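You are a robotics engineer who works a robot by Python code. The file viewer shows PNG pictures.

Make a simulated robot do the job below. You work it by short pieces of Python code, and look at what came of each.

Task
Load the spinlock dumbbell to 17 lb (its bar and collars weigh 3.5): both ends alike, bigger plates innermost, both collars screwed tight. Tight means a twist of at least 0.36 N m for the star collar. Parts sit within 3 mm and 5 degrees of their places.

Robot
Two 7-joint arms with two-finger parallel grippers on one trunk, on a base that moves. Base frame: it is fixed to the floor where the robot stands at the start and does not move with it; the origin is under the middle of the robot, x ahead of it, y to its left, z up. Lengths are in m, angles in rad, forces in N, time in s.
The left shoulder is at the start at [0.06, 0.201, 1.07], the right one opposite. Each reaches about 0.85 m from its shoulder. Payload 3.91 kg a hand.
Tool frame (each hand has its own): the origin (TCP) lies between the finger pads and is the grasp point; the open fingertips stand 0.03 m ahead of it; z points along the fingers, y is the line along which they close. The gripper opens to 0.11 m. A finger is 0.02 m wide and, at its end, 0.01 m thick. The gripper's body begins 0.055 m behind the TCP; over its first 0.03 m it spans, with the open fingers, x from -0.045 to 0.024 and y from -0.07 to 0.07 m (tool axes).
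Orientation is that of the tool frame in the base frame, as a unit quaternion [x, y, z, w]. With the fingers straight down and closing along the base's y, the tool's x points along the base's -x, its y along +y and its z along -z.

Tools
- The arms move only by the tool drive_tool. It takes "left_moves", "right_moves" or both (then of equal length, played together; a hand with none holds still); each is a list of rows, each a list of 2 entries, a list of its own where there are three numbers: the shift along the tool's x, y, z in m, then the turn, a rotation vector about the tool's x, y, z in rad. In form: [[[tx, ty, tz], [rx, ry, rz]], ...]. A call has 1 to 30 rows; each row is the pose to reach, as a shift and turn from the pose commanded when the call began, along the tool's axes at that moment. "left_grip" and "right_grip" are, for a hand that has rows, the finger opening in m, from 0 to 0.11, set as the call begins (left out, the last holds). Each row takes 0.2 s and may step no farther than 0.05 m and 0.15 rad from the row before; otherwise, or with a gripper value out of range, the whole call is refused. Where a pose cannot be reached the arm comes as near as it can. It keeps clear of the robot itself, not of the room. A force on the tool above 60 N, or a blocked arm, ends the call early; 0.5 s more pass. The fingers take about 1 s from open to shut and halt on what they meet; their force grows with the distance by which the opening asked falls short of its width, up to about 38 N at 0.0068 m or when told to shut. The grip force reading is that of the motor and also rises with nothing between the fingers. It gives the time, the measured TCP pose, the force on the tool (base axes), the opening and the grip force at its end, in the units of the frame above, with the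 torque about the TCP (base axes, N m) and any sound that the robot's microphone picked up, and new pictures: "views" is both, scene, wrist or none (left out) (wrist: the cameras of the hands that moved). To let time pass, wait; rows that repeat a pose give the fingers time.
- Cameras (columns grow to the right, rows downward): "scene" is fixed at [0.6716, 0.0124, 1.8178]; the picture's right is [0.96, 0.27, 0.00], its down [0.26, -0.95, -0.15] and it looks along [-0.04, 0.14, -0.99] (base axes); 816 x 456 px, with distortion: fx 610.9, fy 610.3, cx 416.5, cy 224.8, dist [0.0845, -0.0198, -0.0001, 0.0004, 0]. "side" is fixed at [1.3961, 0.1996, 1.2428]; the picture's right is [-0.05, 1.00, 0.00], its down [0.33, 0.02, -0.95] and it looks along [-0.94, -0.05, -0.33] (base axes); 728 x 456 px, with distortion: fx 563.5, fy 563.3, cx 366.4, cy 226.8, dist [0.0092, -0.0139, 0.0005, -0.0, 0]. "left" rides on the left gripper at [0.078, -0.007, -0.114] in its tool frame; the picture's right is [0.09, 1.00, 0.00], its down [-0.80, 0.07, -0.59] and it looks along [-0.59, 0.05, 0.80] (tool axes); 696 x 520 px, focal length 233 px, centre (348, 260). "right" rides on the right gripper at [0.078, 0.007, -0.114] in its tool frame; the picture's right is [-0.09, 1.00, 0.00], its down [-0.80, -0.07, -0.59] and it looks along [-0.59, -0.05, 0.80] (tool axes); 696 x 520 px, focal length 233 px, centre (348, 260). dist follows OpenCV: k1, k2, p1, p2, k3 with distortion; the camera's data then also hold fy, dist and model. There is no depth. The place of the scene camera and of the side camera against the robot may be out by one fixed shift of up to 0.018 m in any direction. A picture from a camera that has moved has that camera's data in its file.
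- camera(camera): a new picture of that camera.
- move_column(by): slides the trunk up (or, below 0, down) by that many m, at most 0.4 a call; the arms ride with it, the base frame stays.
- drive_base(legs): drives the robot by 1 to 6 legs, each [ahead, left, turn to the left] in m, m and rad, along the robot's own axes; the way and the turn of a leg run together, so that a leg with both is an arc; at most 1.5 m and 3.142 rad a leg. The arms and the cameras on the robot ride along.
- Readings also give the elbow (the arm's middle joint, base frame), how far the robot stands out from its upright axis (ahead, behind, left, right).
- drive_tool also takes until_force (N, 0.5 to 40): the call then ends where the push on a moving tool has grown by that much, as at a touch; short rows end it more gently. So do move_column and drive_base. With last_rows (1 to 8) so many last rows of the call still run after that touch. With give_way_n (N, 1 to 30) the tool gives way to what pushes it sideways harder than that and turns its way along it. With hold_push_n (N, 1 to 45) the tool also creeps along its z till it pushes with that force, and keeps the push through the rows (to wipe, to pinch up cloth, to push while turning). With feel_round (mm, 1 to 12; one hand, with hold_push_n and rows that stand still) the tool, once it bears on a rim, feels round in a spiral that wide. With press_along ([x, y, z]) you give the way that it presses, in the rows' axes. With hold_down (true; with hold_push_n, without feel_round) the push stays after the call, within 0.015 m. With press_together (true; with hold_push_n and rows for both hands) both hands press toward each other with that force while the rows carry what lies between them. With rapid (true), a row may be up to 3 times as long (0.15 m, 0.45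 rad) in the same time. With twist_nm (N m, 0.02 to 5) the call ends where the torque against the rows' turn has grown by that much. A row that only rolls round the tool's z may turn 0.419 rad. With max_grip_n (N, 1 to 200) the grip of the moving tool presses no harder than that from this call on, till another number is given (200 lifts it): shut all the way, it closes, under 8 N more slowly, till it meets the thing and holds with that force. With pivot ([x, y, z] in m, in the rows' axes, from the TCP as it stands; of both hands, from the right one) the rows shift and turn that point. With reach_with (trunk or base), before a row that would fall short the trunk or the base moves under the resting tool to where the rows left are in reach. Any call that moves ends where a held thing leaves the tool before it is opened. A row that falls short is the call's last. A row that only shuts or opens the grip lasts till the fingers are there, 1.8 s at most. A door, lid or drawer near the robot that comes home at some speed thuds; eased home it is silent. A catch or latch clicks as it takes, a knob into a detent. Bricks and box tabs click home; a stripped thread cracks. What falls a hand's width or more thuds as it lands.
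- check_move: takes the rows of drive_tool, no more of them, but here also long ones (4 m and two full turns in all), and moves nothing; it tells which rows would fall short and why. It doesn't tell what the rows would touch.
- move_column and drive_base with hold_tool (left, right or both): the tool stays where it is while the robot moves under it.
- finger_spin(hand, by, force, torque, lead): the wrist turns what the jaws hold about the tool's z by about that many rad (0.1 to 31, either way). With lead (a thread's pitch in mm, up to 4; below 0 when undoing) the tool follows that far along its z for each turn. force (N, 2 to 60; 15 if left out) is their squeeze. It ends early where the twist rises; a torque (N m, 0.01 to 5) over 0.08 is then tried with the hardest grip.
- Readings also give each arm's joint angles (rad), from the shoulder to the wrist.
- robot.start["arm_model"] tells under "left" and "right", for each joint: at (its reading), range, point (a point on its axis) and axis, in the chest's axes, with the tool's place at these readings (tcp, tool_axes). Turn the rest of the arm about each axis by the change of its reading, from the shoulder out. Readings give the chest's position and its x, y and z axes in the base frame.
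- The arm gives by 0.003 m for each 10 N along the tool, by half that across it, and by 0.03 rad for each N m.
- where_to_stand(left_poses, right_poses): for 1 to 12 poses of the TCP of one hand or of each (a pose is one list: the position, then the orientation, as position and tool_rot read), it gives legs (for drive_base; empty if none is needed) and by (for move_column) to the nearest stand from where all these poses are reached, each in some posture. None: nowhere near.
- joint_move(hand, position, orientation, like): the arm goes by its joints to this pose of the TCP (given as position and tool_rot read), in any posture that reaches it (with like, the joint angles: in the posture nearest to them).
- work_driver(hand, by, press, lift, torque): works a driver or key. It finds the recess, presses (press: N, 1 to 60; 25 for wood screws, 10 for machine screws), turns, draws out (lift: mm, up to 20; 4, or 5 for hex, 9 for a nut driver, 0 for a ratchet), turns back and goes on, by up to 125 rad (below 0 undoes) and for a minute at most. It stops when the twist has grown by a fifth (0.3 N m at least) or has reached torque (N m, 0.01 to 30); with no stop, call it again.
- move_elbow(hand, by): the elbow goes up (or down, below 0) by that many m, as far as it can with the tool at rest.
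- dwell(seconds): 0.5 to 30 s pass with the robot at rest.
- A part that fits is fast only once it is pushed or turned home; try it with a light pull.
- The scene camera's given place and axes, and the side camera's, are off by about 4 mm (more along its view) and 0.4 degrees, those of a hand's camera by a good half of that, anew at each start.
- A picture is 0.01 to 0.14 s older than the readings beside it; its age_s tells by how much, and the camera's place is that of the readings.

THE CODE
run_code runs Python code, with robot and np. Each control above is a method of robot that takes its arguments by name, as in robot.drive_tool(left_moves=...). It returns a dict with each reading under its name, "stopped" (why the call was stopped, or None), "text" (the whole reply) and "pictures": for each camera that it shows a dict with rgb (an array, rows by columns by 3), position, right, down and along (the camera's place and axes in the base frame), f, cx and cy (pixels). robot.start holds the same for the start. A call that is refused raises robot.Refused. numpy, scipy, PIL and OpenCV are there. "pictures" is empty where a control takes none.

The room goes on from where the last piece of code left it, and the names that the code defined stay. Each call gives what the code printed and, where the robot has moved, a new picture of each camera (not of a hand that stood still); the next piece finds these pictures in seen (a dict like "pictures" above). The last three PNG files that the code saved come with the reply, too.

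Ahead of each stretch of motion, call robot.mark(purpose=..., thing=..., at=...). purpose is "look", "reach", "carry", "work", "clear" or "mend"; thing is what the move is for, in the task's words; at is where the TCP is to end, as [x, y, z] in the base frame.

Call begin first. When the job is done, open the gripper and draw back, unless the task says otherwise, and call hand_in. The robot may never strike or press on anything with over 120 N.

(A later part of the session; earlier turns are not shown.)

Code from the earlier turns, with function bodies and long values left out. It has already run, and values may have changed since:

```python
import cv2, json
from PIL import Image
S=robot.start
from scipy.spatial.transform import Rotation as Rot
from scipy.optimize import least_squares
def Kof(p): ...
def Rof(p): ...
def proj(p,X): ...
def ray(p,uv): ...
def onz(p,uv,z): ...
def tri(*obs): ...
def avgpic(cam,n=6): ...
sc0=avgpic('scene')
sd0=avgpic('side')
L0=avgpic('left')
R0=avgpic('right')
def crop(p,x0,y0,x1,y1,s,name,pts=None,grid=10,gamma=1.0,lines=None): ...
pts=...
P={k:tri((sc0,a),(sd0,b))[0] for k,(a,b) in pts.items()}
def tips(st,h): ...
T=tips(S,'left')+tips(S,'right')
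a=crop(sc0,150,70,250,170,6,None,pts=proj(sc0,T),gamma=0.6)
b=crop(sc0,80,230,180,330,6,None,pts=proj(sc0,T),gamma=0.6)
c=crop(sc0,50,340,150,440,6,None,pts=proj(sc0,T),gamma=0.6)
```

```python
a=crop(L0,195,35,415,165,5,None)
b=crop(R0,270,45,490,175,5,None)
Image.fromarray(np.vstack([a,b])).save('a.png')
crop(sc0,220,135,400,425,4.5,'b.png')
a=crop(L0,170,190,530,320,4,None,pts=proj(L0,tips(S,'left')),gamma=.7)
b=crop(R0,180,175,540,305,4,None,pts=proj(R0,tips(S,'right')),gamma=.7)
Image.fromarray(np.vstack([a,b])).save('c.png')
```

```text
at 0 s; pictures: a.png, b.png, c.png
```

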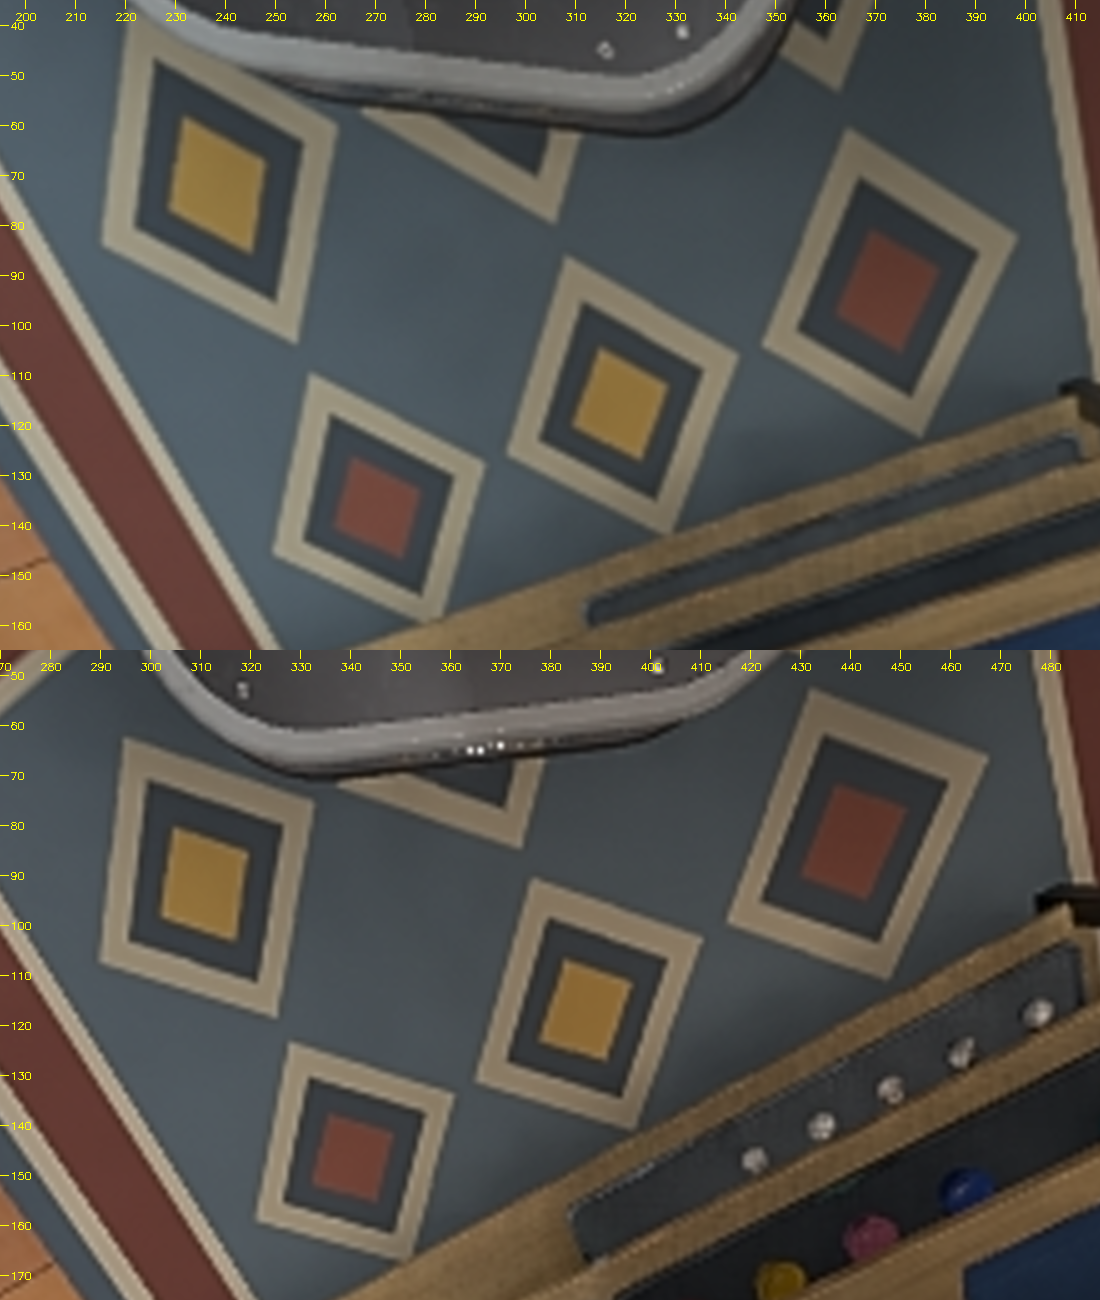

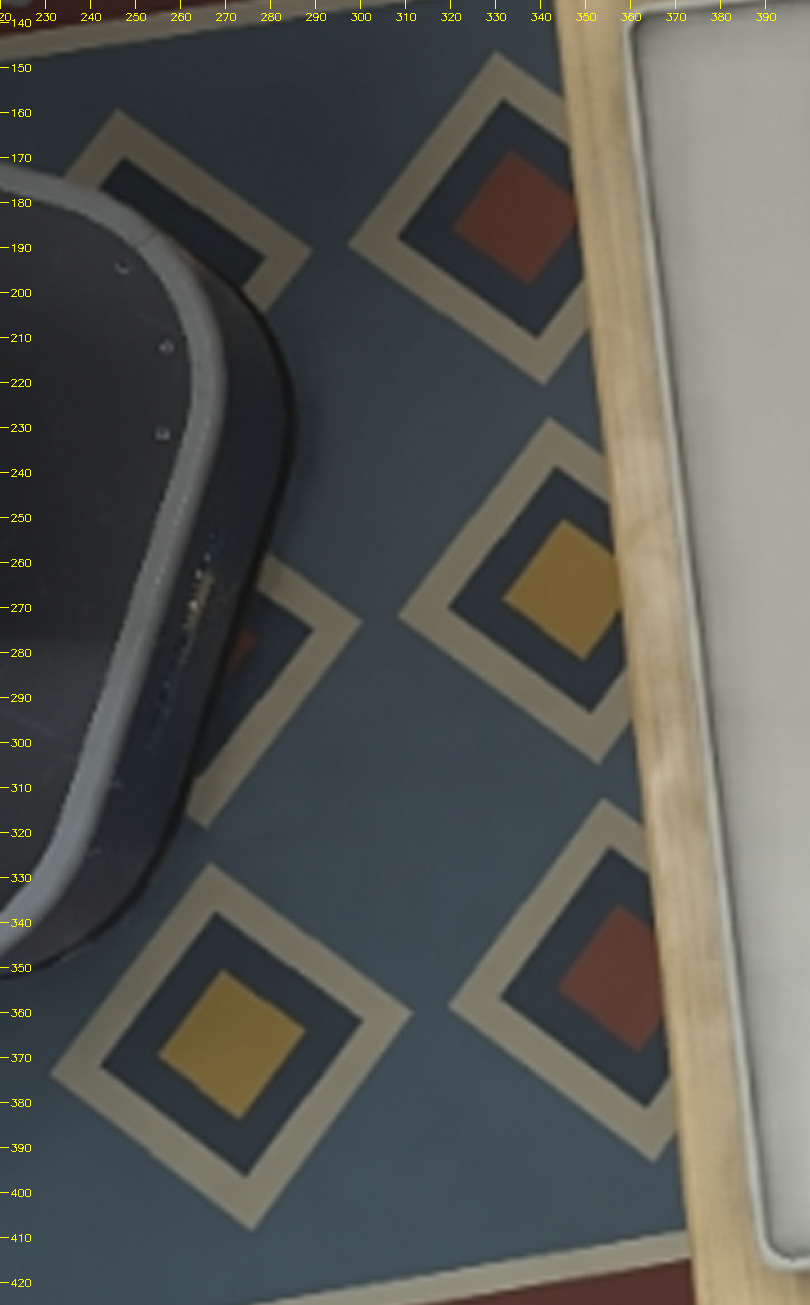

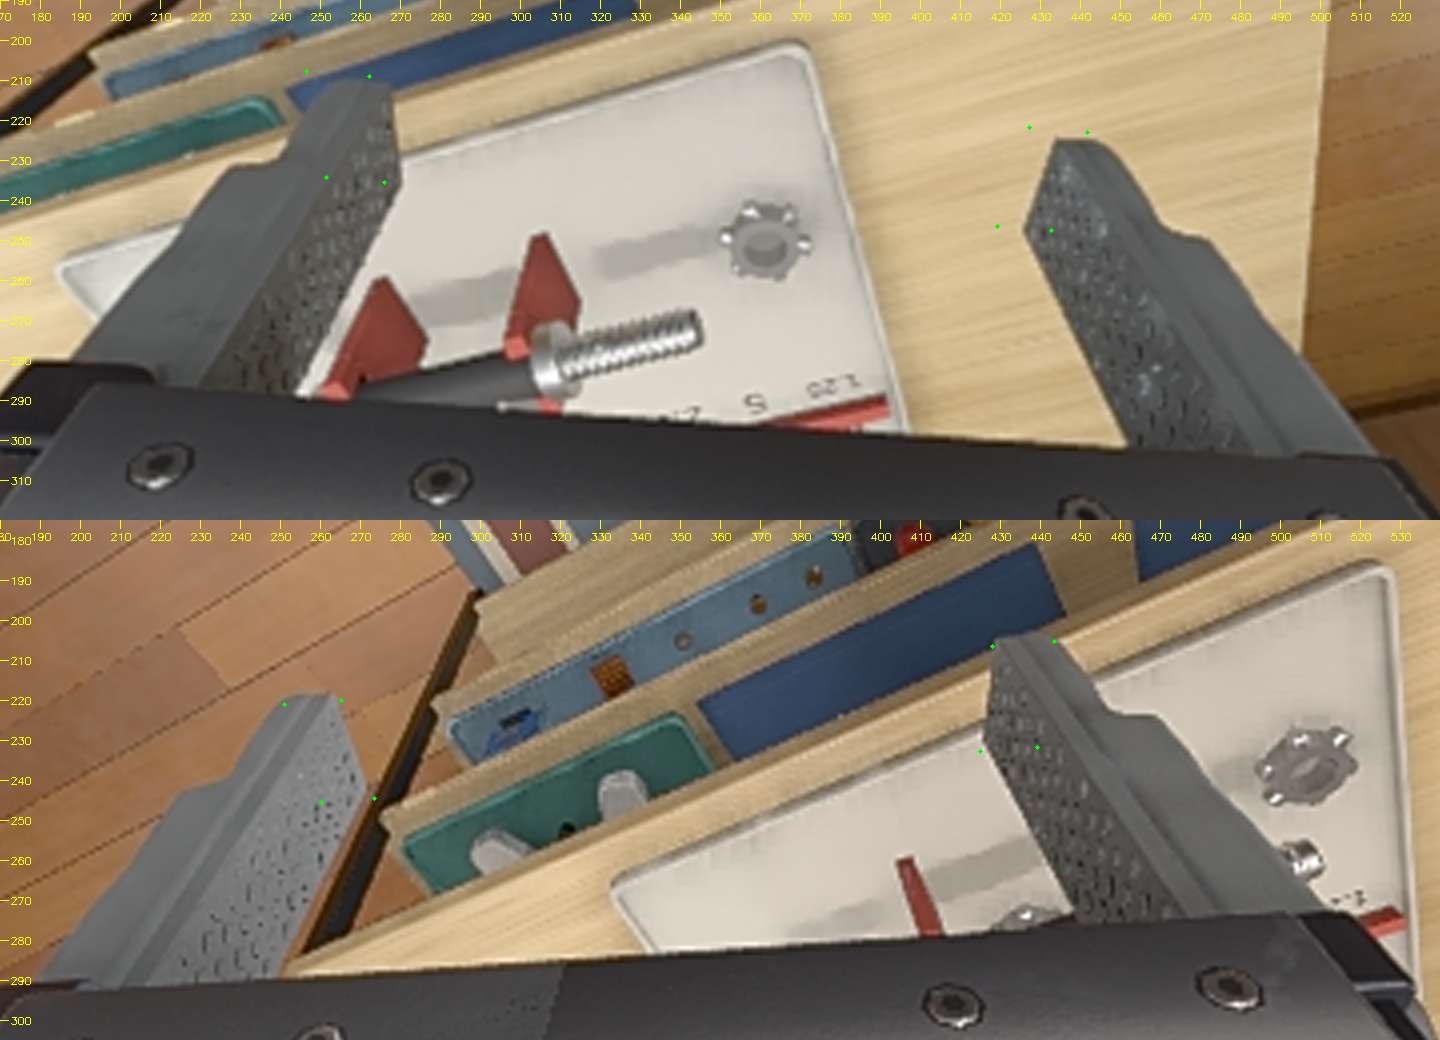

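```python
def toolpose(st,h): return np.array(st[h+'_position'],float),Rot.from_quat(st[h+'_tool_rot']).as_matrix()
PIC={'sc0':('scene',sc0),'sd0':('side',sd0),'L0':('left',L0),'R0':('right',R0)}
OBS=[] # (pic,name,uv,sigma)
def add(name,sig=0.5,**k):
    for a,b in k.items(): OBS.append((a,name,np.array(b,float),sig))
add('rA1',sc0=(266.7,326.6),L0=(262.6,60),R0=(332.8,75))
add('rA2',sc0=(311.5,360.1),L0=(254.2,104),R0=(325.2,118.4))
add('rA3',sc0=(275.8,408.3),L0=(215,84),R0=(290,107.4))
add('rA4',sc0=(230.8,373.4),R0=(295,62.4))
add('rB1',sc0=(354.2,312.3),L0=(292,127.8),R0=(360.8,134))
add('rB2',sc0=(319.6,358.2),L0=(257,109.4),R0=(328,123.4))
add('rB3',sc0=(365.3,393.2),L0=(249.4,145.6),R0=(321.2,159))
add('rC1',sc0=(342,227.7),L0=(342.6,106),R0=(410.4,102.8))
add('rC2',sc0=(308.3,271.6),L0=(308.2,86),R0=(376.4,90.4))
add('rC3',sc0=(352.9,304.8),L0=(296.2,125.6),R0=(364.8,131.2))
add('rD1',sc0=(330.2,146.1),L0=(398.6,82.2),R0=(467.6,66.4))
add('rD2',sc0=(297.2,189),L0=(364.6,60.4),R0=(432.2,52.4))
add('rD3',sc0=(340.9,220.4),L0=(347.2,104),R0=(415.2,99))
add('col1',0.4,sc0=(426.1,157.1),L0=(361.3,252.2),R0=(508.7,238.3))
add('col2',0.4,sc0=(474,258.3),sd0=(336.6,361.3))
add('endL',0.7,sc0=(421.3,167.8),sd0=(415.3,279.8),L0=(344.5,271.8))
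add('endR',0.7,sc0=(445,356.5),sd0=(217.5,309.3))
add('postRfar',0.4,sc0=(451.5,293),sd0=(287.7,300.3))
add('postLfar',0.4,sc0=(442.5,223.7),sd0=(360.7,289.2))
add('postLnear',0.4,sc0=(414.6,227.3),sd0=(351,277),L0=(298.7,276.5))
add('postRnear',0.6,sc0=(423.3,296.8),sd0=(281,286.8),L0=(253.3,287.5))
add('trayNL',1.0,sc0=(360.5,139.5),L0=(370,201.5),R0=(526,186.5),sd0=(435,293.5))
add('trayNR',1.0,sc0=(391,414.5),L0=(184.5,257),R0=(333,266.5),sd0=(156.5,338.5))
KN=[] # known world points (pic,X,uv,sig)
def addk(pic,st,h,x,uv,sig):
    p,R=toolpose(st,h); KN.append((pic,p+R@np.array(x),np.array(uv,float),sig))
for pic,h,uvs in (('L0','left',[(267.5,211),(270.3,236),(433.8,225),(425.8,247.5)]),('R0','right',[(263,218.3),(271.3,242.5),(428.8,204.5),(425.6,229.5)])):
    for x,uv in zip([(.01,-.055,.03),(-.01,-.055,.03),(.01,.055,.03),(-.01,.055,.03)],uvs): addk(pic,S,h,x,uv,1.2)
addk('sd0',S,'right',(-.003,-.06,.03),(204.8,94.7),.6);addk('sd0',S,'right',(-.003,.06,.03),(270.5,94.6),.6)
addk('sd0',S,'left',(-.003,-.06,.03),(372.3,107.3),.6);addk('sd0',S,'left',(-.003,.06,.03),(441.3,107),.6)
addk('sc0',S,'left',(-.01,-.06,.03),(227.3,133.3),1);addk('sc0',S,'right',(-.01,.06,.03),(155.3,279),1);addk('sc0',S,'right',(-.01,-.06,.03),(116,388),1)
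CAMS=['scene','side','left','right']
def corr(cam,p,c=None):
    c=CAL if c is None else c
    i=CAMS.index(cam); d=c[3+6*i:9+6*i]; R=Rof(p)
    q=dict(p); q['position']=np.array(p['position'])+R.T@d[:3]+(c[:3] if i<2 else 0)
    R2=Rot.from_rotvec(d[3:]).as_matrix()@R
    q['right'],q['down'],q['along']=R2; return q
EXTRA=[lambda X:[(X[n][2]-0.006)/0.004 for n in X if n[0]=='r' and n[1] in 'ABCD'],
       lambda X:[(X[n][2]-X['rA1'][2])/0.0005 for n in X if n[0]=='r' and n[1] in 'ABCD'],
       lambda X:[(X['endL'][2]-X['endR'][2])/0.0004,(X['col1'][2]-X['col2'][2])/0.0003,(X['trayNL'][2]-X['trayNR'][2])/0.0005]+[(X[n][2]-X['postLfar'][2])/0.0003 for n in ('postLnear','postRnear','postRfar')]]
def BA(show=True):
    global CAL,XP
    names=sorted({o[1] for o in OBS})
    X0=np.array([tri(*[(PIC[o[0]][1],o[2]) for o in OBS if o[1]==n])[0] for n in names])
    sg=np.array([.01]*3+([.0025,.0025,.004]+[.0045]*3)*2+([.0018,.0018,.0025]+[.003]*3)*2)
    def f(v):
        c=v[:27];X=dict(zip(names,v[27:].reshape(-1,3)))
        C={k:corr(a,p,c) for k,(a,p) in PIC.items()}
        r=[c/sg]
        r+=[(proj(C[a],X[n])[0]-uv)/s for a,n,uv,s in OBS]
        r+=[(proj(C[a],x)[0]-uv)/s for a,x,uv,s in KN]
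        r+=[np.array(e(X)) for e in EXTRA]
        return np.concatenate(r)
    s=least_squares(f,np.r_[np.zeros(27),X0.ravel()],x_scale=0.001,loss='soft_l1',f_scale=2)
    CAL=s.x[:27];XP=dict(zip(names,s.x[27:].reshape(-1,3)))
    sd=np.sqrt(np.diag(np.linalg.inv(s.jac.T@s.jac)))
    if show:
        print('cost',s.cost,len(s.fun));print(CAL[:3]);print(CAL[3:].reshape(4,6))
        for i,n in enumerate(names):
            if n[0]!='r' or n[1] not in 'ABCD':print(n,XP[n],sd[27+3*i:30+3*i])
        rr=s.fun[27:27+2*(len(OBS)+len(KN))].reshape(-1,2)
        for o,r in zip(OBS+KN,rr):
            if abs(r).max()>1.6: print('res',o[0],o[1],r*o[3])
BA()
```

```text
cost 22.644407747171805 221
[-0.0021  0.0053 -0.0111]
[[-0.0008 -0.     -0.001   0.0044  0.0072  0.    ]
 [ 0.0005  0.0012 -0.0007 -0.0016  0.0019  0.0012]
 [-0.0039 -0.0012  0.0008  0.0008 -0.001  -0.0009]
 [ 0.0007  0.0006  0.0015  0.0049  0.0011 -0.0012]]
col1 [0.607  0.2729 0.8055] [0.0011 0.0009 0.0012]
col2 [0.7282 0.1291 0.8055] [0.0012 0.0009 0.0012]
endL [0.6093 0.2366 0.8763] [0.0013 0.001  0.0012]
endR [ 0.7198 -0.0324  0.8763] [0.0013 0.0011 0.0012]
postLfar [0.664  0.1585 0.8847] [0.0011 0.0008 0.0009]
postLnear [0.6241 0.1416 0.8848] [0.001  0.0007 0.0009]
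postRfar [0.7045 0.0607 0.8846] [0.0011 0.0008 0.001 ]
postRnear [0.6645 0.0438 0.8847] [0.0012 0.0009 0.001 ]
trayNL [0.4888 0.2769 0.7946] [0.0014 0.0013 0.0015]
trayNR [ 0.6644 -0.1474  0.7946] [0.0015 0.0014 0.0015]
res sd0 trayNR [1.6175 0.4539]
at 0 s; pictures: none, as the robot has not moved
```

```python
TH=np.radians(22.45)
W=np.array([np.cos(TH),np.sin(TH),0]);U=np.array([-np.sin(TH),np.cos(TH),0]);Z=np.array([0,0,1.])
O=np.mean([XP[n] for n in ('postLfar','postLnear','postRfar','postRnear')],0);O[2]=0
B=np.array([W,U,Z]).T
def tb(w,u,z): return O+B@np.array([w,u,z],float)
def bt(X): return B.T@(np.array(X)-O)
for n in XP:
    if n[0]!='r': print(n,bt(XP[n]))
SC=corr('scene',sc0);SD=corr('side',sd0)
for n,a,b in (('h5',(552.3,162.6),(472.3,353)),('h2.5',(554.8,198.6),(430,375.8)),('h3',(561,232),(386,380)),('railfarL',(555.5,115.8),(552.5,404.5)),('railnearR',(555,391.5),(163,451))):
    X,e=tri((SC,a),(SD,b));print(n,bt(X),e)
# post base
o,v=ray(SD,(362.5,351)); 
t=(0.028-bt(o)[0])/(B.T@v)[0]; print('post base',bt(o+t*v))
for n,a,b,z in (('1.25a',(512.8,136.5),(571.2,125.5),.83),('5a',(501.3,164),(603.5,147.5),.865),('2.5a',(516,200),(593.5,188),.85),('3a',(518,233),(604.5,221),.855),('1.25b',(533,267.5),(593.3,259.8),.83),('2.5b',(532,302.7),(611.3,293.6),.85),('5b',(528,340),(635.7,329.5),.865),('3b',(540,376),(630.8,368.5),.855)):
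    A_,B_=bt(onz(SC,a,z)),bt(onz(SC,b,z));print(n,(A_+B_)/2,np.linalg.norm(A_-B_))
```

```text
col1 [0.0126 0.1806 0.8055]
col2 [0.0698 0.0014 0.8055]
endL [0.0009 0.1462 0.8763]
endR [ 0.0003 -0.1447  0.8763]
postLfar [0.0216 0.0531 0.8847]
postLnear [-0.0217  0.0527  0.8848]
postRfar [ 0.0217 -0.0527  0.8846]
postRnear [-0.0217 -0.0531  0.8847]
trayNL [-0.0951  0.2294  0.7946]
trayNR [-0.0948 -0.2298  0.7946]
h5 [0.2048 0.1305 0.8707] [0.0002, 0.0002]
h2.5 [0.2047 0.0762 0.8512] [0.0001, 0.0001]
h3 [0.2044 0.0213 0.8577] [0.0004, 0.0004]
railfarL [0.24   0.2265 0.7992] [0.0004, 0.0004]
railnearR [ 0.1685 -0.224   0.7999] [0.0007, 0.0007]
post base [0.028  0.0533 0.7871]
1.25a [0.206  0.1941 0.83  ] 0.09724072014021407
5a [0.2077 0.1424 0.865 ] 0.16209365585555166
2.5a [0.2059 0.0839 0.85  ] 0.12372080330749993
3a [0.2066 0.0297 0.855 ] 0.13582960514039336
1.25b [ 0.2066 -0.0261  0.83  ] 0.09615970815546641
2.5b [ 0.2062 -0.0814  0.85  ] 0.1223868745296845
5b [ 0.2085 -0.137   0.865 ] 0.16134657297645646
3b [ 0.207  -0.1927  0.855 ] 0.13576158641021344
at 0 s; pictures: none, as the robot has not moved
```

```python
from scipy.ndimage import map_coordinates
def basis(n):
    n=n/np.linalg.norm(n);a=np.cross(n,Z if abs(n[2])<.9 else W);a/=np.linalg.norm(a);return a,np.cross(n,a),n
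def circ(c,n,r,N=72):
    a,b,n=basis(np.array(n,float));t=np.linspace(0,2*np.pi,N+1)
    return c+r*(np.outer(np.cos(t),a)+np.outer(np.sin(t),b))
def discpts(c,n,r,t,ch=0.0015,N=120):
    n=np.array(n)/np.linalg.norm(n)
    return np.vstack([circ(c+n*s*(t/2-a),n,r-b,N)[:-1] for s in(-1,1) for a,b in((0,ch),(ch,0))])
def hull(p,X):
    uv=proj(p,X);i=cv2.convexHull(uv.astype(np.float32),returnPoints=False).ravel();return uv,i
def outline(p,X):
    uv,i=hull(p,X);return uv[np.r_[i,i[0]]]
def samples(p,X,step=2.):
    uv,i=hull(p,X);i2=np.roll(i,-1);c=uv[i].mean(0)
    L=np.linalg.norm(uv[i2]-uv[i],axis=1);cs=np.r_[0,np.cumsum(L)];s=np.arange(0,cs[-1],step)
    k=np.searchsorted(cs,s,side='right')-1;f=(s-cs[k])/np.maximum(L[k],1e-9)
    q=uv[i[k]]*(1-f[:,None])+uv[i2[k]]*f[:,None];d=(uv[i2[k]]-uv[i[k]])/L[k][:,None];n=np.c_[d[:,1],-d[:,0]]
    n*=np.sign(((q-c)*n).sum(1))[:,None]
    return i[k],i2[k],f,q,n
def edges(p,q,n,rng=2.5,thr=8):
    im=p['rgb'].astype(float);ts=np.arange(-rng-1,rng+1.01,.25)
    pp=q[:,None,:]+ts[None,:,None]*n[:,None,:]
    v=np.stack([map_coordinates(im[...,c],[pp[...,1],pp[...,0]],order=1,mode='nearest') for c in range(3)],-1)
    g=np.linalg.norm(v[:,4:]-v[:,:-4],axis=2);tt=ts[2:-2]
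    k=g[:,2:-2].argmax(1)+2;out=np.zeros(len(q));ok=np.zeros(len(q),bool)
    for j in range(len(q)):
        w=g[j,k[j]-2:k[j]+3]**3;out[j]=(w*tt[k[j]-2:k[j]+3]).sum()/max(w.sum(),1e-9)
        ok[j]=g[j,k[j]]>thr and 2<k[j]<len(tt)-3
    H,Wd=im.shape[:2]
    ok&=(q[:,0]>3)&(q[:,0]<Wd-4)&(q[:,1]>3)&(q[:,1]<H-4)
    return q+out[:,None]*n,ok
def fitshape(model,x0,sig,pics,mask=None,iters=(3,2,1.5,1.2),thr=12,step=2.):
    x=np.array(x0,float);x0=x.copy();sig=np.array(sig,float)
    for rng in iters:
        D=[];X=model(x)
        for p in pics:
            a,b,f,q,n=samples(p,X,step);e,ok=edges(p,q,n,rng,thr)
            if mask: ok&=mask(p,q,X[a]*(1-f[:,None])+X[b]*f[:,None])
            D.append((p,a[ok],b[ok],f[ok],e[ok],n[ok]))
        def r(v):
            X=model(v);o=[(v-x0)/sig*.5]
            for p,a,b,f,e,n in D:
                uv=proj(p,X);o.append(((uv[a]*(1-f[:,None])+uv[b]*f[:,None]-e)*n).sum(1))
            return np.concatenate(o)
        s=least_squares(r,x,x_scale=sig,loss='soft_l1',f_scale=.4);x=s.x
    return x,float(np.median(abs(s.fun[len(x):]))),[d[4] for d in D]
PL={'1.25a':[.205,.1935,.833,.048,.014,0],'5a':[.205,.140,.8707,.0805,.018,0],'2.5a':[.205,.0835,.8512,.061,.015,0],'3a':[.205,.029,.8577,.068,.015,0],
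'1.25b':[.205,-.026,.833,.048,.014,0],'2.5b':[.205,-.0814,.8512,.061,.015,0],'5b':[.205,-.137,.8707,.0805,.018,0],'3b':[.205,-.1925,.8577,.068,.015,0]}
def pm(x): return discpts(tb(*x[:3]),U+Z*x[5],x[3],x[4])
order=list(PL)
E={}
for k in order:
    def mask(p,q,X,k=k):
        ok=bt(tb(0,0,0))[2]+X[:,2]>0.826
        for k2 in order:
            if k2==k: continue
            cu=bt(p['position'])[1]
            if abs(PL[k2][1]-cu)<abs(PL[k][1]-cu):
                h=outline(p,pm(PL[k2])).astype(np.float32)
                ok&=np.array([cv2.pointPolygonTest(h,(float(a),float(b)),True)<-2.5 for a,b in q])
        return ok
    x,e,E[k]=fitshape(pm,PL[k],[.003,.003,.003,.003,.003,.05],[SC,SD],mask)
    PL[k]=x;print(k,x,round(e,2),[len(a) for a in E[k]])
crop(SC,490,105,650,400,4.5,'a.png',gamma=0.7,lines=[outline(SC,pm(x)) for x in PL.values()])
crop(SD,145,275,600,456,3.4,'c.png',gamma=0.7,grid=20,lines=[outline(SD,pm(x)) for x in PL.values()]+[proj(SD,circ(tb(x[0],x[1]-x[4]/2,x[2]),U,0.0135)) for x in PL.values()])
```

```text
1.25a [0.2055 0.1934 0.8391 0.0447 0.0142 0.0575] 0.23 [37, 34]
5a [ 0.2051  0.1382  0.8718  0.0783  0.0156 -0.0005] 0.21 [68, 90]
2.5a [0.2045 0.0832 0.8513 0.0595 0.014  0.0005] 0.19 [54, 60]
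3a [0.2046 0.0282 0.858  0.0656 0.014  0.0013] 0.17 [61, 80]
1.25b [ 0.2027 -0.0266  0.8304  0.0496  0.0109 -0.0222] 0.18 [33, 50]
2.5b [ 0.2032 -0.0819  0.8485  0.0611  0.0139 -0.0037] 0.22 [82, 79]
5b [ 0.2027 -0.1373  0.8666  0.0811  0.0159 -0.0035] 0.2 [67, 105]
3b [ 0.2055 -0.1926  0.8576  0.0657  0.0141  0.0032] 0.23 [39, 79]
at 0 s; pictures: a.png, c.png
```

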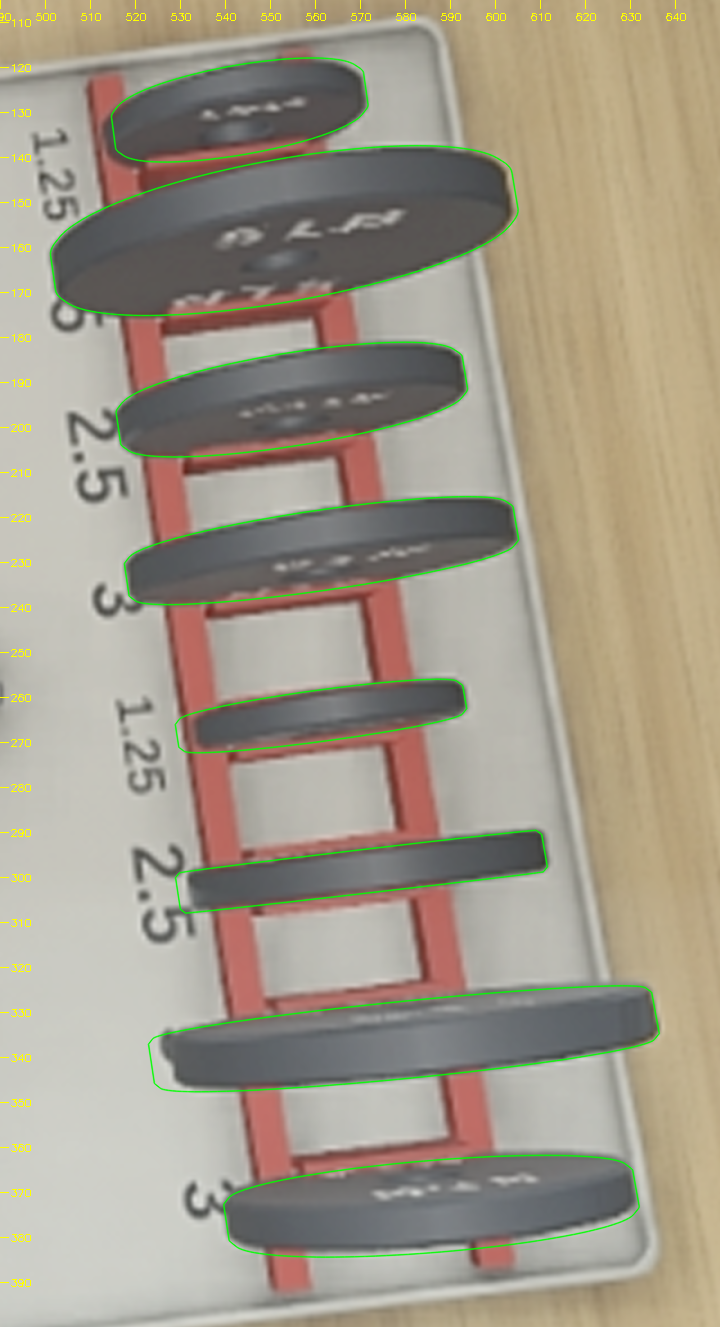

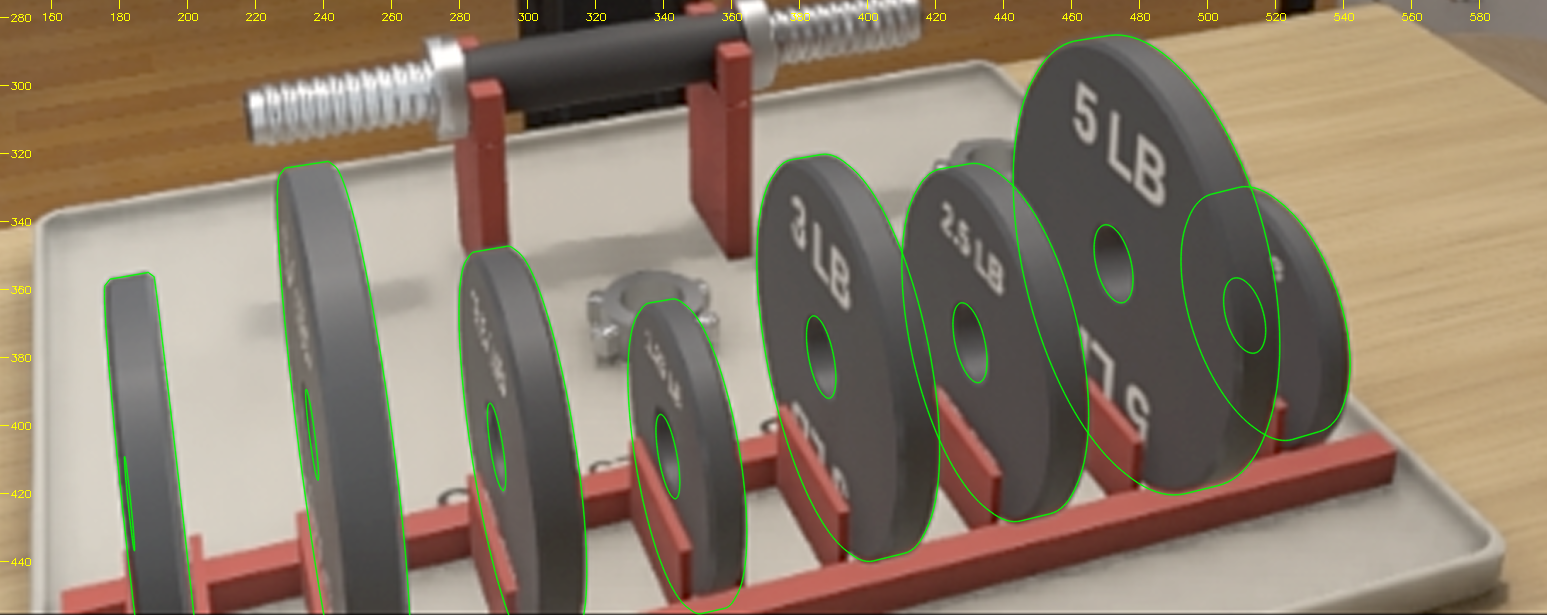

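```python
PL={'1.25a':[.2047,.1933,.835,.046,.0115,0],'5a':[.205,.1382,.8718,.0783,.0156,0],'2.5a':[.2047,.0832,.8513,.0595,.014,0],'3a':[.2047,.0282,.858,.0656,.014,0],
'1.25b':[.2047,-.0268,.835,.046,.0115,0],'2.5b':[.2047,-.0819,.8513,.0595,.014,0],'5b':[.205,-.1371,.8718,.0783,.0156,0],'3b':[.205,-.1923,.858,.0656,.014,0]}
for k in order:
    def mask(p,q,X,k=k):
        ok=X[:,2]>0.826
        for k2 in order:
            if k2==k: continue
            cu=bt(p['position'])[1]
            if abs(PL[k2][1]-cu)<abs(PL[k][1]-cu):
                h=outline(p,pm(PL[k2])).astype(np.float32)
                ok&=np.array([cv2.pointPolygonTest(h,(float(a),float(b)),True)<-2.5 for a,b in q])
        return ok
    x,e,E[k]=fitshape(pm,PL[k],[.001,.001,.001,.001,.001,.01],[SC,SD],mask,iters=(1.5,1.2,1.2),step=1)
    PL[k]=x;print(k,x,round(e,2),[len(a) for a in E[k]], .7995+np.sqrt(x[3]**2-.03**2))
def cyl(u0,u1,r,w=0,z=.8763): return np.vstack([circ(tb(w,u,z),U,r) for u in(u0,u1)])
parts=[cyl(-.06,.06,.015),cyl(.06,.072,.021),cyl(-.072,-.06,.021),cyl(.072,.145,.0125),cyl(-.145,-.072,.0125)]
def colines(p):
    o=[]
    for n in('col1','col2'):
        for r in (.013,.021,.0275): o.append(proj(p,circ(XP[n],Z,r)))
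        o.append(proj(p,circ(XP[n]-Z*.019,Z,.0275)))
    return o
crop(SC,395,135,505,365,6,'a.png',lines=[outline(SC,x) for x in parts]+colines(SC))
crop(SD,205,260,450,395,6,'b.png',lines=[outline(SD,x) for x in parts]+colines(SD))
Image.fromarray(np.hstack([crop(SC,452,236,496,280,14,None,gamma=1.5),crop(SD,315,345,359,389,14,None),crop(L0,346,235,376.8,265.8,20,None)[:616]])).save('c.png')
```

```text
1.25a [0.2054 0.1936 0.8369 0.0469 0.0107 0.0137] 0.17 [72, 74] 0.8355526050993164
5a [ 0.2054  0.1379  0.872   0.0787  0.015  -0.0019] 0.19 [137, 184] 0.8722336169737318
2.5a [0.2046 0.0832 0.8514 0.0596 0.0139 0.0001] 0.19 [107, 123] 0.8509863045751992
3a [0.2046 0.0282 0.858  0.0657 0.0139 0.001 ] 0.18 [121, 166] 0.8579147873951696
1.25b [ 0.2031 -0.0266  0.8318  0.0487  0.0113 -0.0141] 0.2 [69, 105] 0.8378511067529135
2.5b [ 0.2031 -0.082   0.8486  0.0611  0.0139 -0.0042] 0.21 [166, 159] 0.852774650238026
5b [ 0.2038 -0.1374  0.8691  0.0793  0.0159 -0.0043] 0.23 [138, 201] 0.8729489243088254
3b [ 0.2055 -0.1926  0.8577  0.0657  0.0141  0.0034] 0.22 [72, 161] 0.8579571116798737
at 0 s; pictures: a.png, b.png, c.png
```

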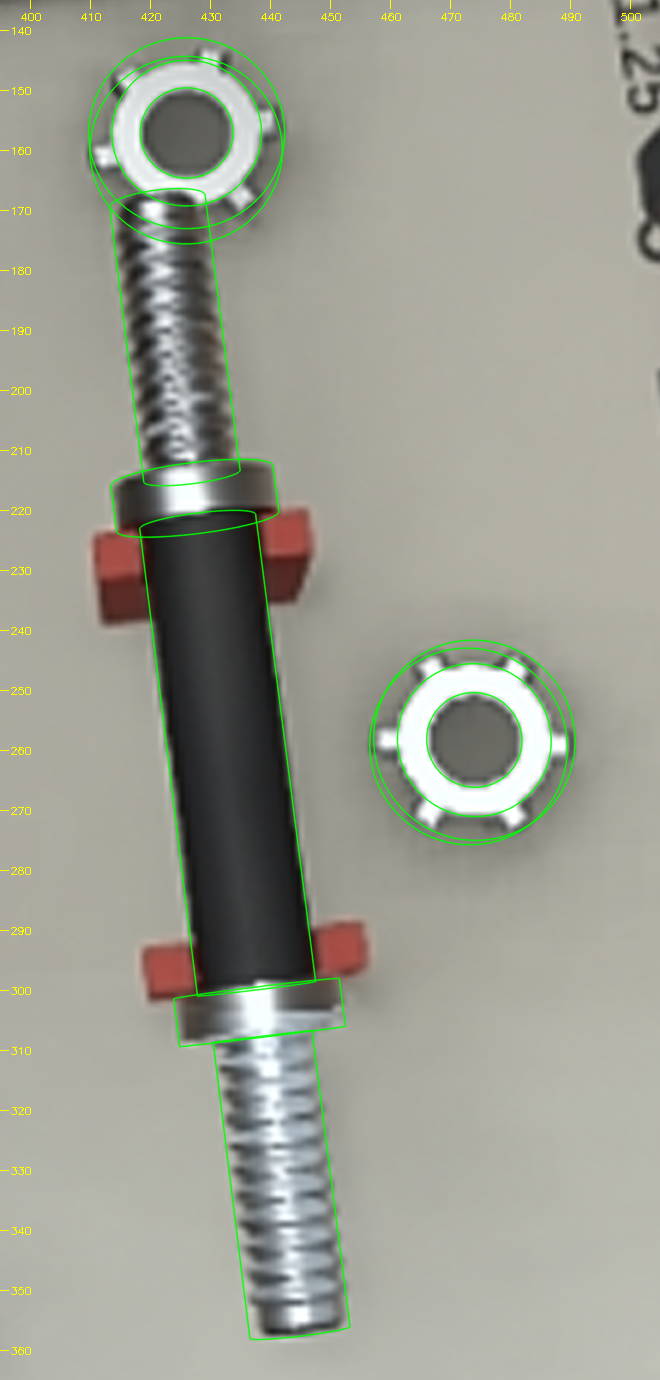

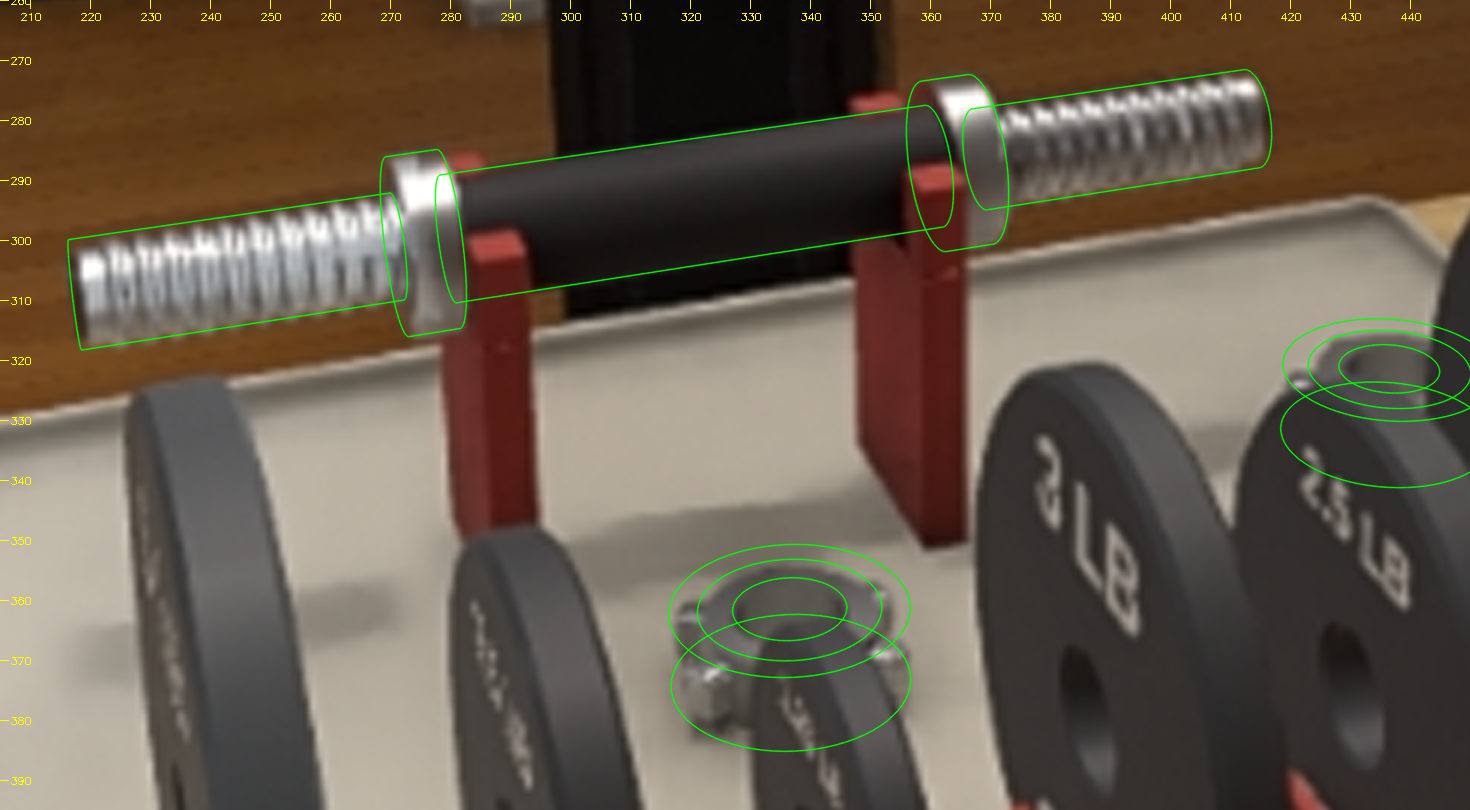

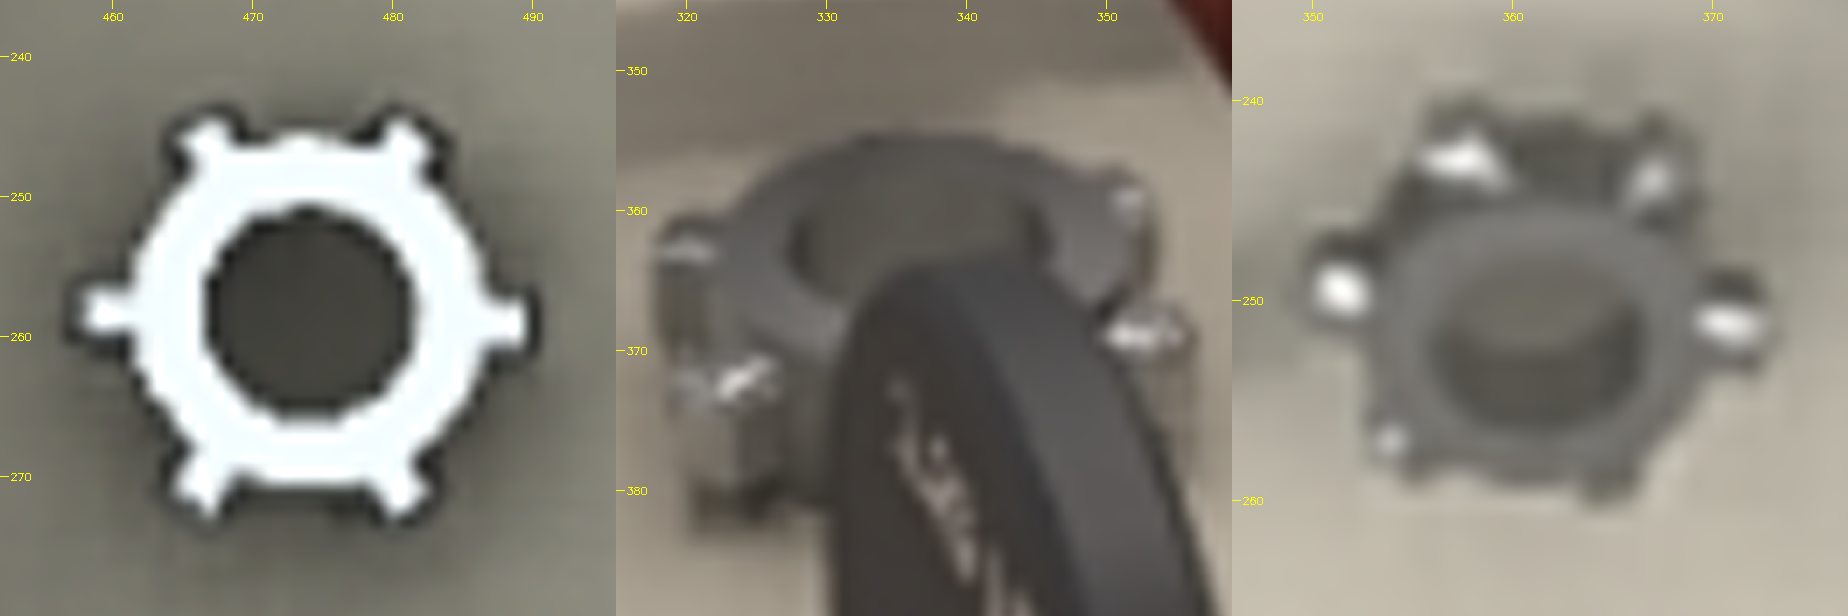

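```python
for uv in ((343,135),(373.5,420),(327,2)): print('table edge',bt(onz(SC,uv,.783)))
LC=corr('left',L0);RC=corr('right',R0)
print('base screw',tri((SC,(256,231.3)),(LC,(316,44.8)),(RC,(401.5,48.5))))
for z in (0.05,.15,.25,.3): print(z,onz(SC,(274,275),z),onz(LC,(290,58.5),z),onz(RC,(365,67.5),z))
print('shelf corners',[bt(tri((LC,a),(RC,b))[0]) for a,b in (((506,145),(687,100)),((410,114.5),(483,96)))])
AM=S['arm_model']
def fk(h,q):
    m=AM[h];R=np.eye(3);t=np.zeros(3);P_=[]
    for a,p,d in zip(m['axis'],m['point'],np.array(q)-m['at']):
        p=np.array(p);P_.append(R@p+t)
        Ri=Rot.from_rotvec(np.array(a)/np.linalg.norm(a)*d).as_matrix()
        t=R@(p-Ri@p)+t;R=R@Ri
    return R@np.array(m['tcp'])+t,R@np.array(m['tool_axes']).T,np.array(P_)
Cp=np.array(S['chest position']);CA=np.array(S['chest axes']).T
for h in('left','right'):
    p,R,J=fk(h,S[h+'_joint angles']);print(Cp+CA@p,S[h+'_position']);print(CA@R)
def ik(h,p,R,q0,Cp,CA,wq=0.02):
    rg=np.array(AM[h]['range']);mid=rg.mean(1);half=(rg[:,1]-rg[:,0])/2
    pl=CA.T@(p-Cp);Rl=CA.T@R
    def f(q):
        a,b,_=fk(h,q);return np.r_[(a-pl)*10,Rot.from_matrix(b@Rl.T).as_rotvec()*2,wq*((q-mid)/half)**3,0.003*(q-q0)]
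    s=least_squares(f,np.clip(q0,rg[:,0]+.01,rg[:,1]-.01),bounds=(rg[:,0],rg[:,1]),max_nfev=60)
    return s.x,np.linalg.norm(s.fun[:3])/10,np.linalg.norm(s.fun[3:6])/2
def Rzy(z,y):
    z=np.array(z,float);z/=np.linalg.norm(z);y=np.array(y,float);y=y-z*(y@z);y/=np.linalg.norm(y);return np.array([np.cross(y,z),y,z]).T
def Rtilt(deg): a=np.radians(deg);return Rzy(W*np.sin(a)-Z*np.cos(a),U)
def Rax(s,roll):  # s=+1 left end; roll 0: camera up
    z=-s*U;R=np.array([Z,np.cross(z,Z),z]).T;return R@Rot.from_rotvec([0,0,np.radians(roll)]).as_matrix()
for d in (.47,.52):
  for dz in (0,-.1,-.2):
    cp=tb(-d-.0064,0,1.072+dz)-U*.006;ca=B@CA
    print('d',d,'dz',dz)
    q0=np.array(S['left_joint angles'])
    for n,p,R in (('3a',tb(.19,.028,.91),Rtilt(30)),('3a up',tb(.19,.028,1.02),Rtilt(30)),('bar',tb(-.015,.16,.93),Rtilt(30)),('col1',tb(.0126,.18,.82),Rtilt(0)),('col2',tb(.07,0,.82),Rtilt(0)),('scr',tb(0,.14,.876),Rax(1,0)),('scr',tb(0,.20,.876),Rax(1,0))):
        q,e,er=ik('left',p,R,q0,cp,ca);print('  ',n,q.round(2),round(e,4),round(er,3),bt(cp+ca@fk('left',q)[2][3]))
```

```text
table edge [-0.1241  0.2427  0.783 ]
table edge [-0.1238 -0.2353  0.783 ]
table edge [-0.1262  0.4868  0.783 ]
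base screw (array([0.2076, 0.1084, 0.2582]), [0.0005, 0.0006, 0.0011])
0.05 [0.233  0.0141 0.05  ] [ 0.235 -0.014  0.05 ] [0.2359 0.0011 0.05  ]
0.15 [0.2578 0.0142 0.15  ] [0.2408 0.005  0.15  ] [ 0.2404 -0.005   0.15  ]
0.25 [0.2826 0.0144 0.25  ] [0.2466 0.024  0.25  ] [ 0.2448 -0.0112  0.25  ]
0.3 [0.295  0.0145 0.3   ] [0.2495 0.0335 0.3   ] [ 0.2471 -0.0143  0.3   ]
shelf corners [array([-0.1197,  0.4968,  0.7765]), array([-0.1157,  0.4754,  0.0582])]
[0.3889 0.2301 1.1304] [0.3829, 0.2226, 1.1377]
[[-1.0001 -0.0005 -0.0025]
 [-0.0006  1.     -0.0051]
 [ 0.0025 -0.0051 -1.    ]]
[ 0.3725 -0.0756  1.1506] [0.3661, -0.0826, 1.1556]
[[-1.      0.0014 -0.0046]
 [ 0.0013  1.     -0.0045]
 [ 0.0046 -0.0046 -1.    ]]
d 0.47 dz 0
   3a [-0.46  1.07 -0.23  1.25 -0.6   0.52  0.77] 0.0 0.0 [-0.1445  0.1352  1.2665]
   3a up [-0.48  0.91 -0.16  1.16 -0.54  0.76  0.65] 0.0 0.0 [-0.1743  0.158   1.3067]
   bar [-0.1   0.48  0.09  2.19 -1.64  0.43  1.61] 0.0 0.0 [-0.2545  0.2904  1.3557]
   col1 [-0.1   0.88 -0.12  1.71 -0.47  0.61  0.42] 0.0 0.0 [-0.1515  0.2523  1.2803]
   col2 [-0.39  1.18 -0.07  1.27 -0.35  0.85  0.61] 0.0 0.0 [-0.1217  0.1347  1.2311]
   scr [0.79 1.22 0.51 1.5  0.6  1.21 0.7 ] 0.0 0.0 [-0.1874  0.4539  1.1005]
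   scr [0.88 1.21 0.53 1.4  0.52 1.35 0.76] 0.0 0.0 [-0.2098  0.4726  1.0968]
d 0.47 dz -0.1
   3a [-0.48  0.92 -0.16  1.18 -0.55  0.74  0.66] 0.0 0.0 [-0.1717  0.1569  1.2039]
   3a up [-0.54  0.84 -0.19  0.97 -0.43  1.01  0.51] 0.0 0.0 [-0.1949  0.1576  1.2256]
   bar [-0.38  0.23 -0.1   2.09 -0.89  0.55  0.9 ] 0.0 0.0 [-0.3377  0.2876  1.288 ]
   col1 [-0.17  0.66 -0.11  1.71 -0.38  0.84  0.35] 0.0 0.0 [-0.2064  0.2604  1.2322]
   col2 [-0.47  1.   -0.11  1.26 -0.27  1.03  0.56] 0.0 0.0 [-0.1569  0.1429  1.1845]
   scr [0.82 1.   0.64 1.64 0.65 1.2  0.84] 0.0 0.0 [-0.2158  0.4592  1.0703]
   scr [0.94 1.01 0.7  1.54 0.53 1.32 0.93] 0.0 0.0 [-0.2422  0.4816  1.0573]
d 0.47 dz -0.2
   3a [-0.53  0.84 -0.18  1.   -0.44  0.99  0.53] 0.0 0.0 [-0.1934  0.1587  1.1245]
   3a up [-0.6   0.89 -0.31  0.59 -0.27  1.33  0.37] 0.0 0.0 [-0.1947  0.1367  1.1209]
   bar [-0.34  0.1   0.05  1.89 -0.67  0.87  0.67] 0.0 0.0 [-0.3802  0.3074  1.189 ]
   col1 [-0.31  0.5  -0.18  1.61 -0.29  1.11  0.28] 0.0 0.0 [-0.2556  0.2575  1.1644]
   col2 [-0.57  0.88 -0.18  1.16 -0.18  1.27  0.51] 0.0 0.0 [-0.1903  0.1442  1.1188]
   scr [0.84 0.79 0.77 1.68 0.72 1.22 1.02] 0.0 0.0 [-0.2493  0.4515  1.0306]
   scr [1.   0.85 0.89 1.58 0.57 1.33 1.12] 0.0 0.0 [-0.2734  0.4785  1.0071]
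d 0.52 dz 0
   3a [-0.36  1.19 -0.14  0.97 -0.57  0.65  0.64] 0.0 0.0 [-0.1678  0.1413  1.2266]
   3a up [-0.42  1.05 -0.14  0.87 -0.47  0.87  0.52] 0.0 0.0 [-0.1922  0.1474  1.2672]
   bar [-0.47  0.6  -0.4   2.01 -1.13  0.2   1.18] 0.0 0.0 [-0.2906  0.2161  1.361 ]
   col1 [-0.07  0.96 -0.09  1.5  -0.42  0.73  0.34] 0.0 0.0 [-0.1838  0.2499  1.2571]
   col2 [-0.35  1.29 -0.07  1.01 -0.31  0.99  0.52] 0.0 0.0 [-0.1561  0.1296  1.1966]
   scr [0.7  1.28 0.5  1.29 0.62 1.29 0.79] 0.0 0.0 [-0.2127  0.4311  1.0874]
   scr [0.83 1.31 0.61 1.19 0.46 1.4  0.89] 0.0 0.0 [-0.2397  0.4579  1.0686]
d 0.52 dz -0.1
   3a [-0.41  1.06 -0.14  0.89 -0.48  0.85  0.53] 0.0 0.0 [-0.1903  0.1474  1.1645]
   3a up [-0.48  1.03 -0.2   0.62 -0.35  1.14  0.4 ] 0.0 0.0 [-0.204   0.1379  1.1795]
   bar [-0.38  0.35 -0.16  1.92 -0.78  0.54  0.76] 0.0 0.0 [-0.3517  0.2702  1.2819]
   col1 [-0.16  0.77 -0.12  1.49 -0.33  0.94  0.28] 0.0 0.0 [-0.2286  0.2497  1.2103]
   col2 [-0.43  1.13 -0.13  1.   -0.23  1.16  0.48] 0.0 0.0 [-0.1838  0.1317  1.1498]
   scr [0.73 1.08 0.63 1.43 0.64 1.25 0.93] 0.0 0.0 [-0.2384  0.4429  1.0519]
   scr [0.83 1.09 0.68 1.33 0.54 1.38 1.01] 0.0 0.0 [-0.2587  0.4637  1.0402]
d 0.52 dz -0.2
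   3a [-0.47  1.02 -0.19  0.66 -0.36  1.11  0.41] 0.0 0.0 [-0.2038  0.1396  1.0797]
   3a up [-0.47  1.17 -0.15  0.03 -0.36  1.54  0.27] 0.0061 0.031 [-0.1833  0.1153  1.0416]
   bar [-0.37  0.23 -0.03  1.74 -0.62  0.85  0.59] 0.0 0.0 [-0.3897  0.2895  1.188 ]
   col1 [-0.29  0.63 -0.21  1.39 -0.24  1.18  0.21] 0.0 0.0 [-0.2689  0.2413  1.1448]
   col2 [-0.51  1.03 -0.2   0.87 -0.15  1.39  0.43] 0.0 0.0 [-0.2086  0.1285  1.0819]
   scr [0.7  0.87 0.69 1.47 0.72 1.28 1.08] 0.0 0.0 [-0.2639  0.434   1.0167]
   scr [0.85 0.92 0.82 1.37 0.58 1.38 1.18] 0.0 0.0 [-0.2839  0.4628  0.9919]
at 0 s; pictures: none, as the robot has not moved
```

```python
def pose7(p,R): return [float(a) for a in np.r_[p,Rot.from_matrix(R).as_quat()]]
tgt=tb(-.485,0,0)[:2];th=TH
V=np.array([[np.sin(th),-(1-np.cos(th))],[1-np.cos(th),np.sin(th)]])/th
al=np.linalg.solve(V,tgt);print(tgt,al)
robot.mark(purpose='reach',thing='dumbbell and plates on the table',at=[float(a) for a in tb(-.485+.383,.2226,1.138)])
st=robot.drive_base(legs=[[float(al[0]),float(al[1]),float(th)]])
print(st['text'])
```

```text
[ 0.216 -0.084] [ 0.1968 -0.1253]
t: 2.1
left_position: [0.4862, 0.2712, 1.1361]
left_tool_rot: [-0.194, 0.981, 0.001, 0.0]
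left_wrist_force: [1.1, 1.1, -0.1]
left_ft_torque: [-0.01, 0.01, 0.01]
left_finger_gap: 0.1101
left_grip_force: 0.1
left_joint angles: [-0.192, 0.084, 0.023, 1.737, -0.351, 1.407, 0.288]
left_elbow: [0.1791, 0.2393, 1.3863]
right_position: [0.5872, -0.0187, 1.1553]
right_tool_rot: [-0.194, 0.981, -0.001, 0.0]
right_wrist_force: [-0.1, 0.3, -0.2]
right_ft_torque: [0.03, 0.01, -0.04]
right_finger_gap: 0.1098
right_grip_force: 0.0
right_joint angles: [-0.639, 0.23, -0.044, 1.67, -0.279, 1.445, 0.66]
right_elbow: [0.4287, -0.2898, 1.3947]
trunk travel left (down, up): [-0.514, 0.076]
robot x, y, heading: [0.2137, -0.0834, 0.395]
stands out: [0.432, 0.287, 0.381, 0.342]
chest position: [0.2152, -0.0832, 1.0738]
chest axes: [[0.9246, 0.3809, -0.0016], [-0.3809, 0.9246, -0.0002], [0.0014, 0.0008, 1.0]]
at 2 s; pictures: scene, right, left, side
```

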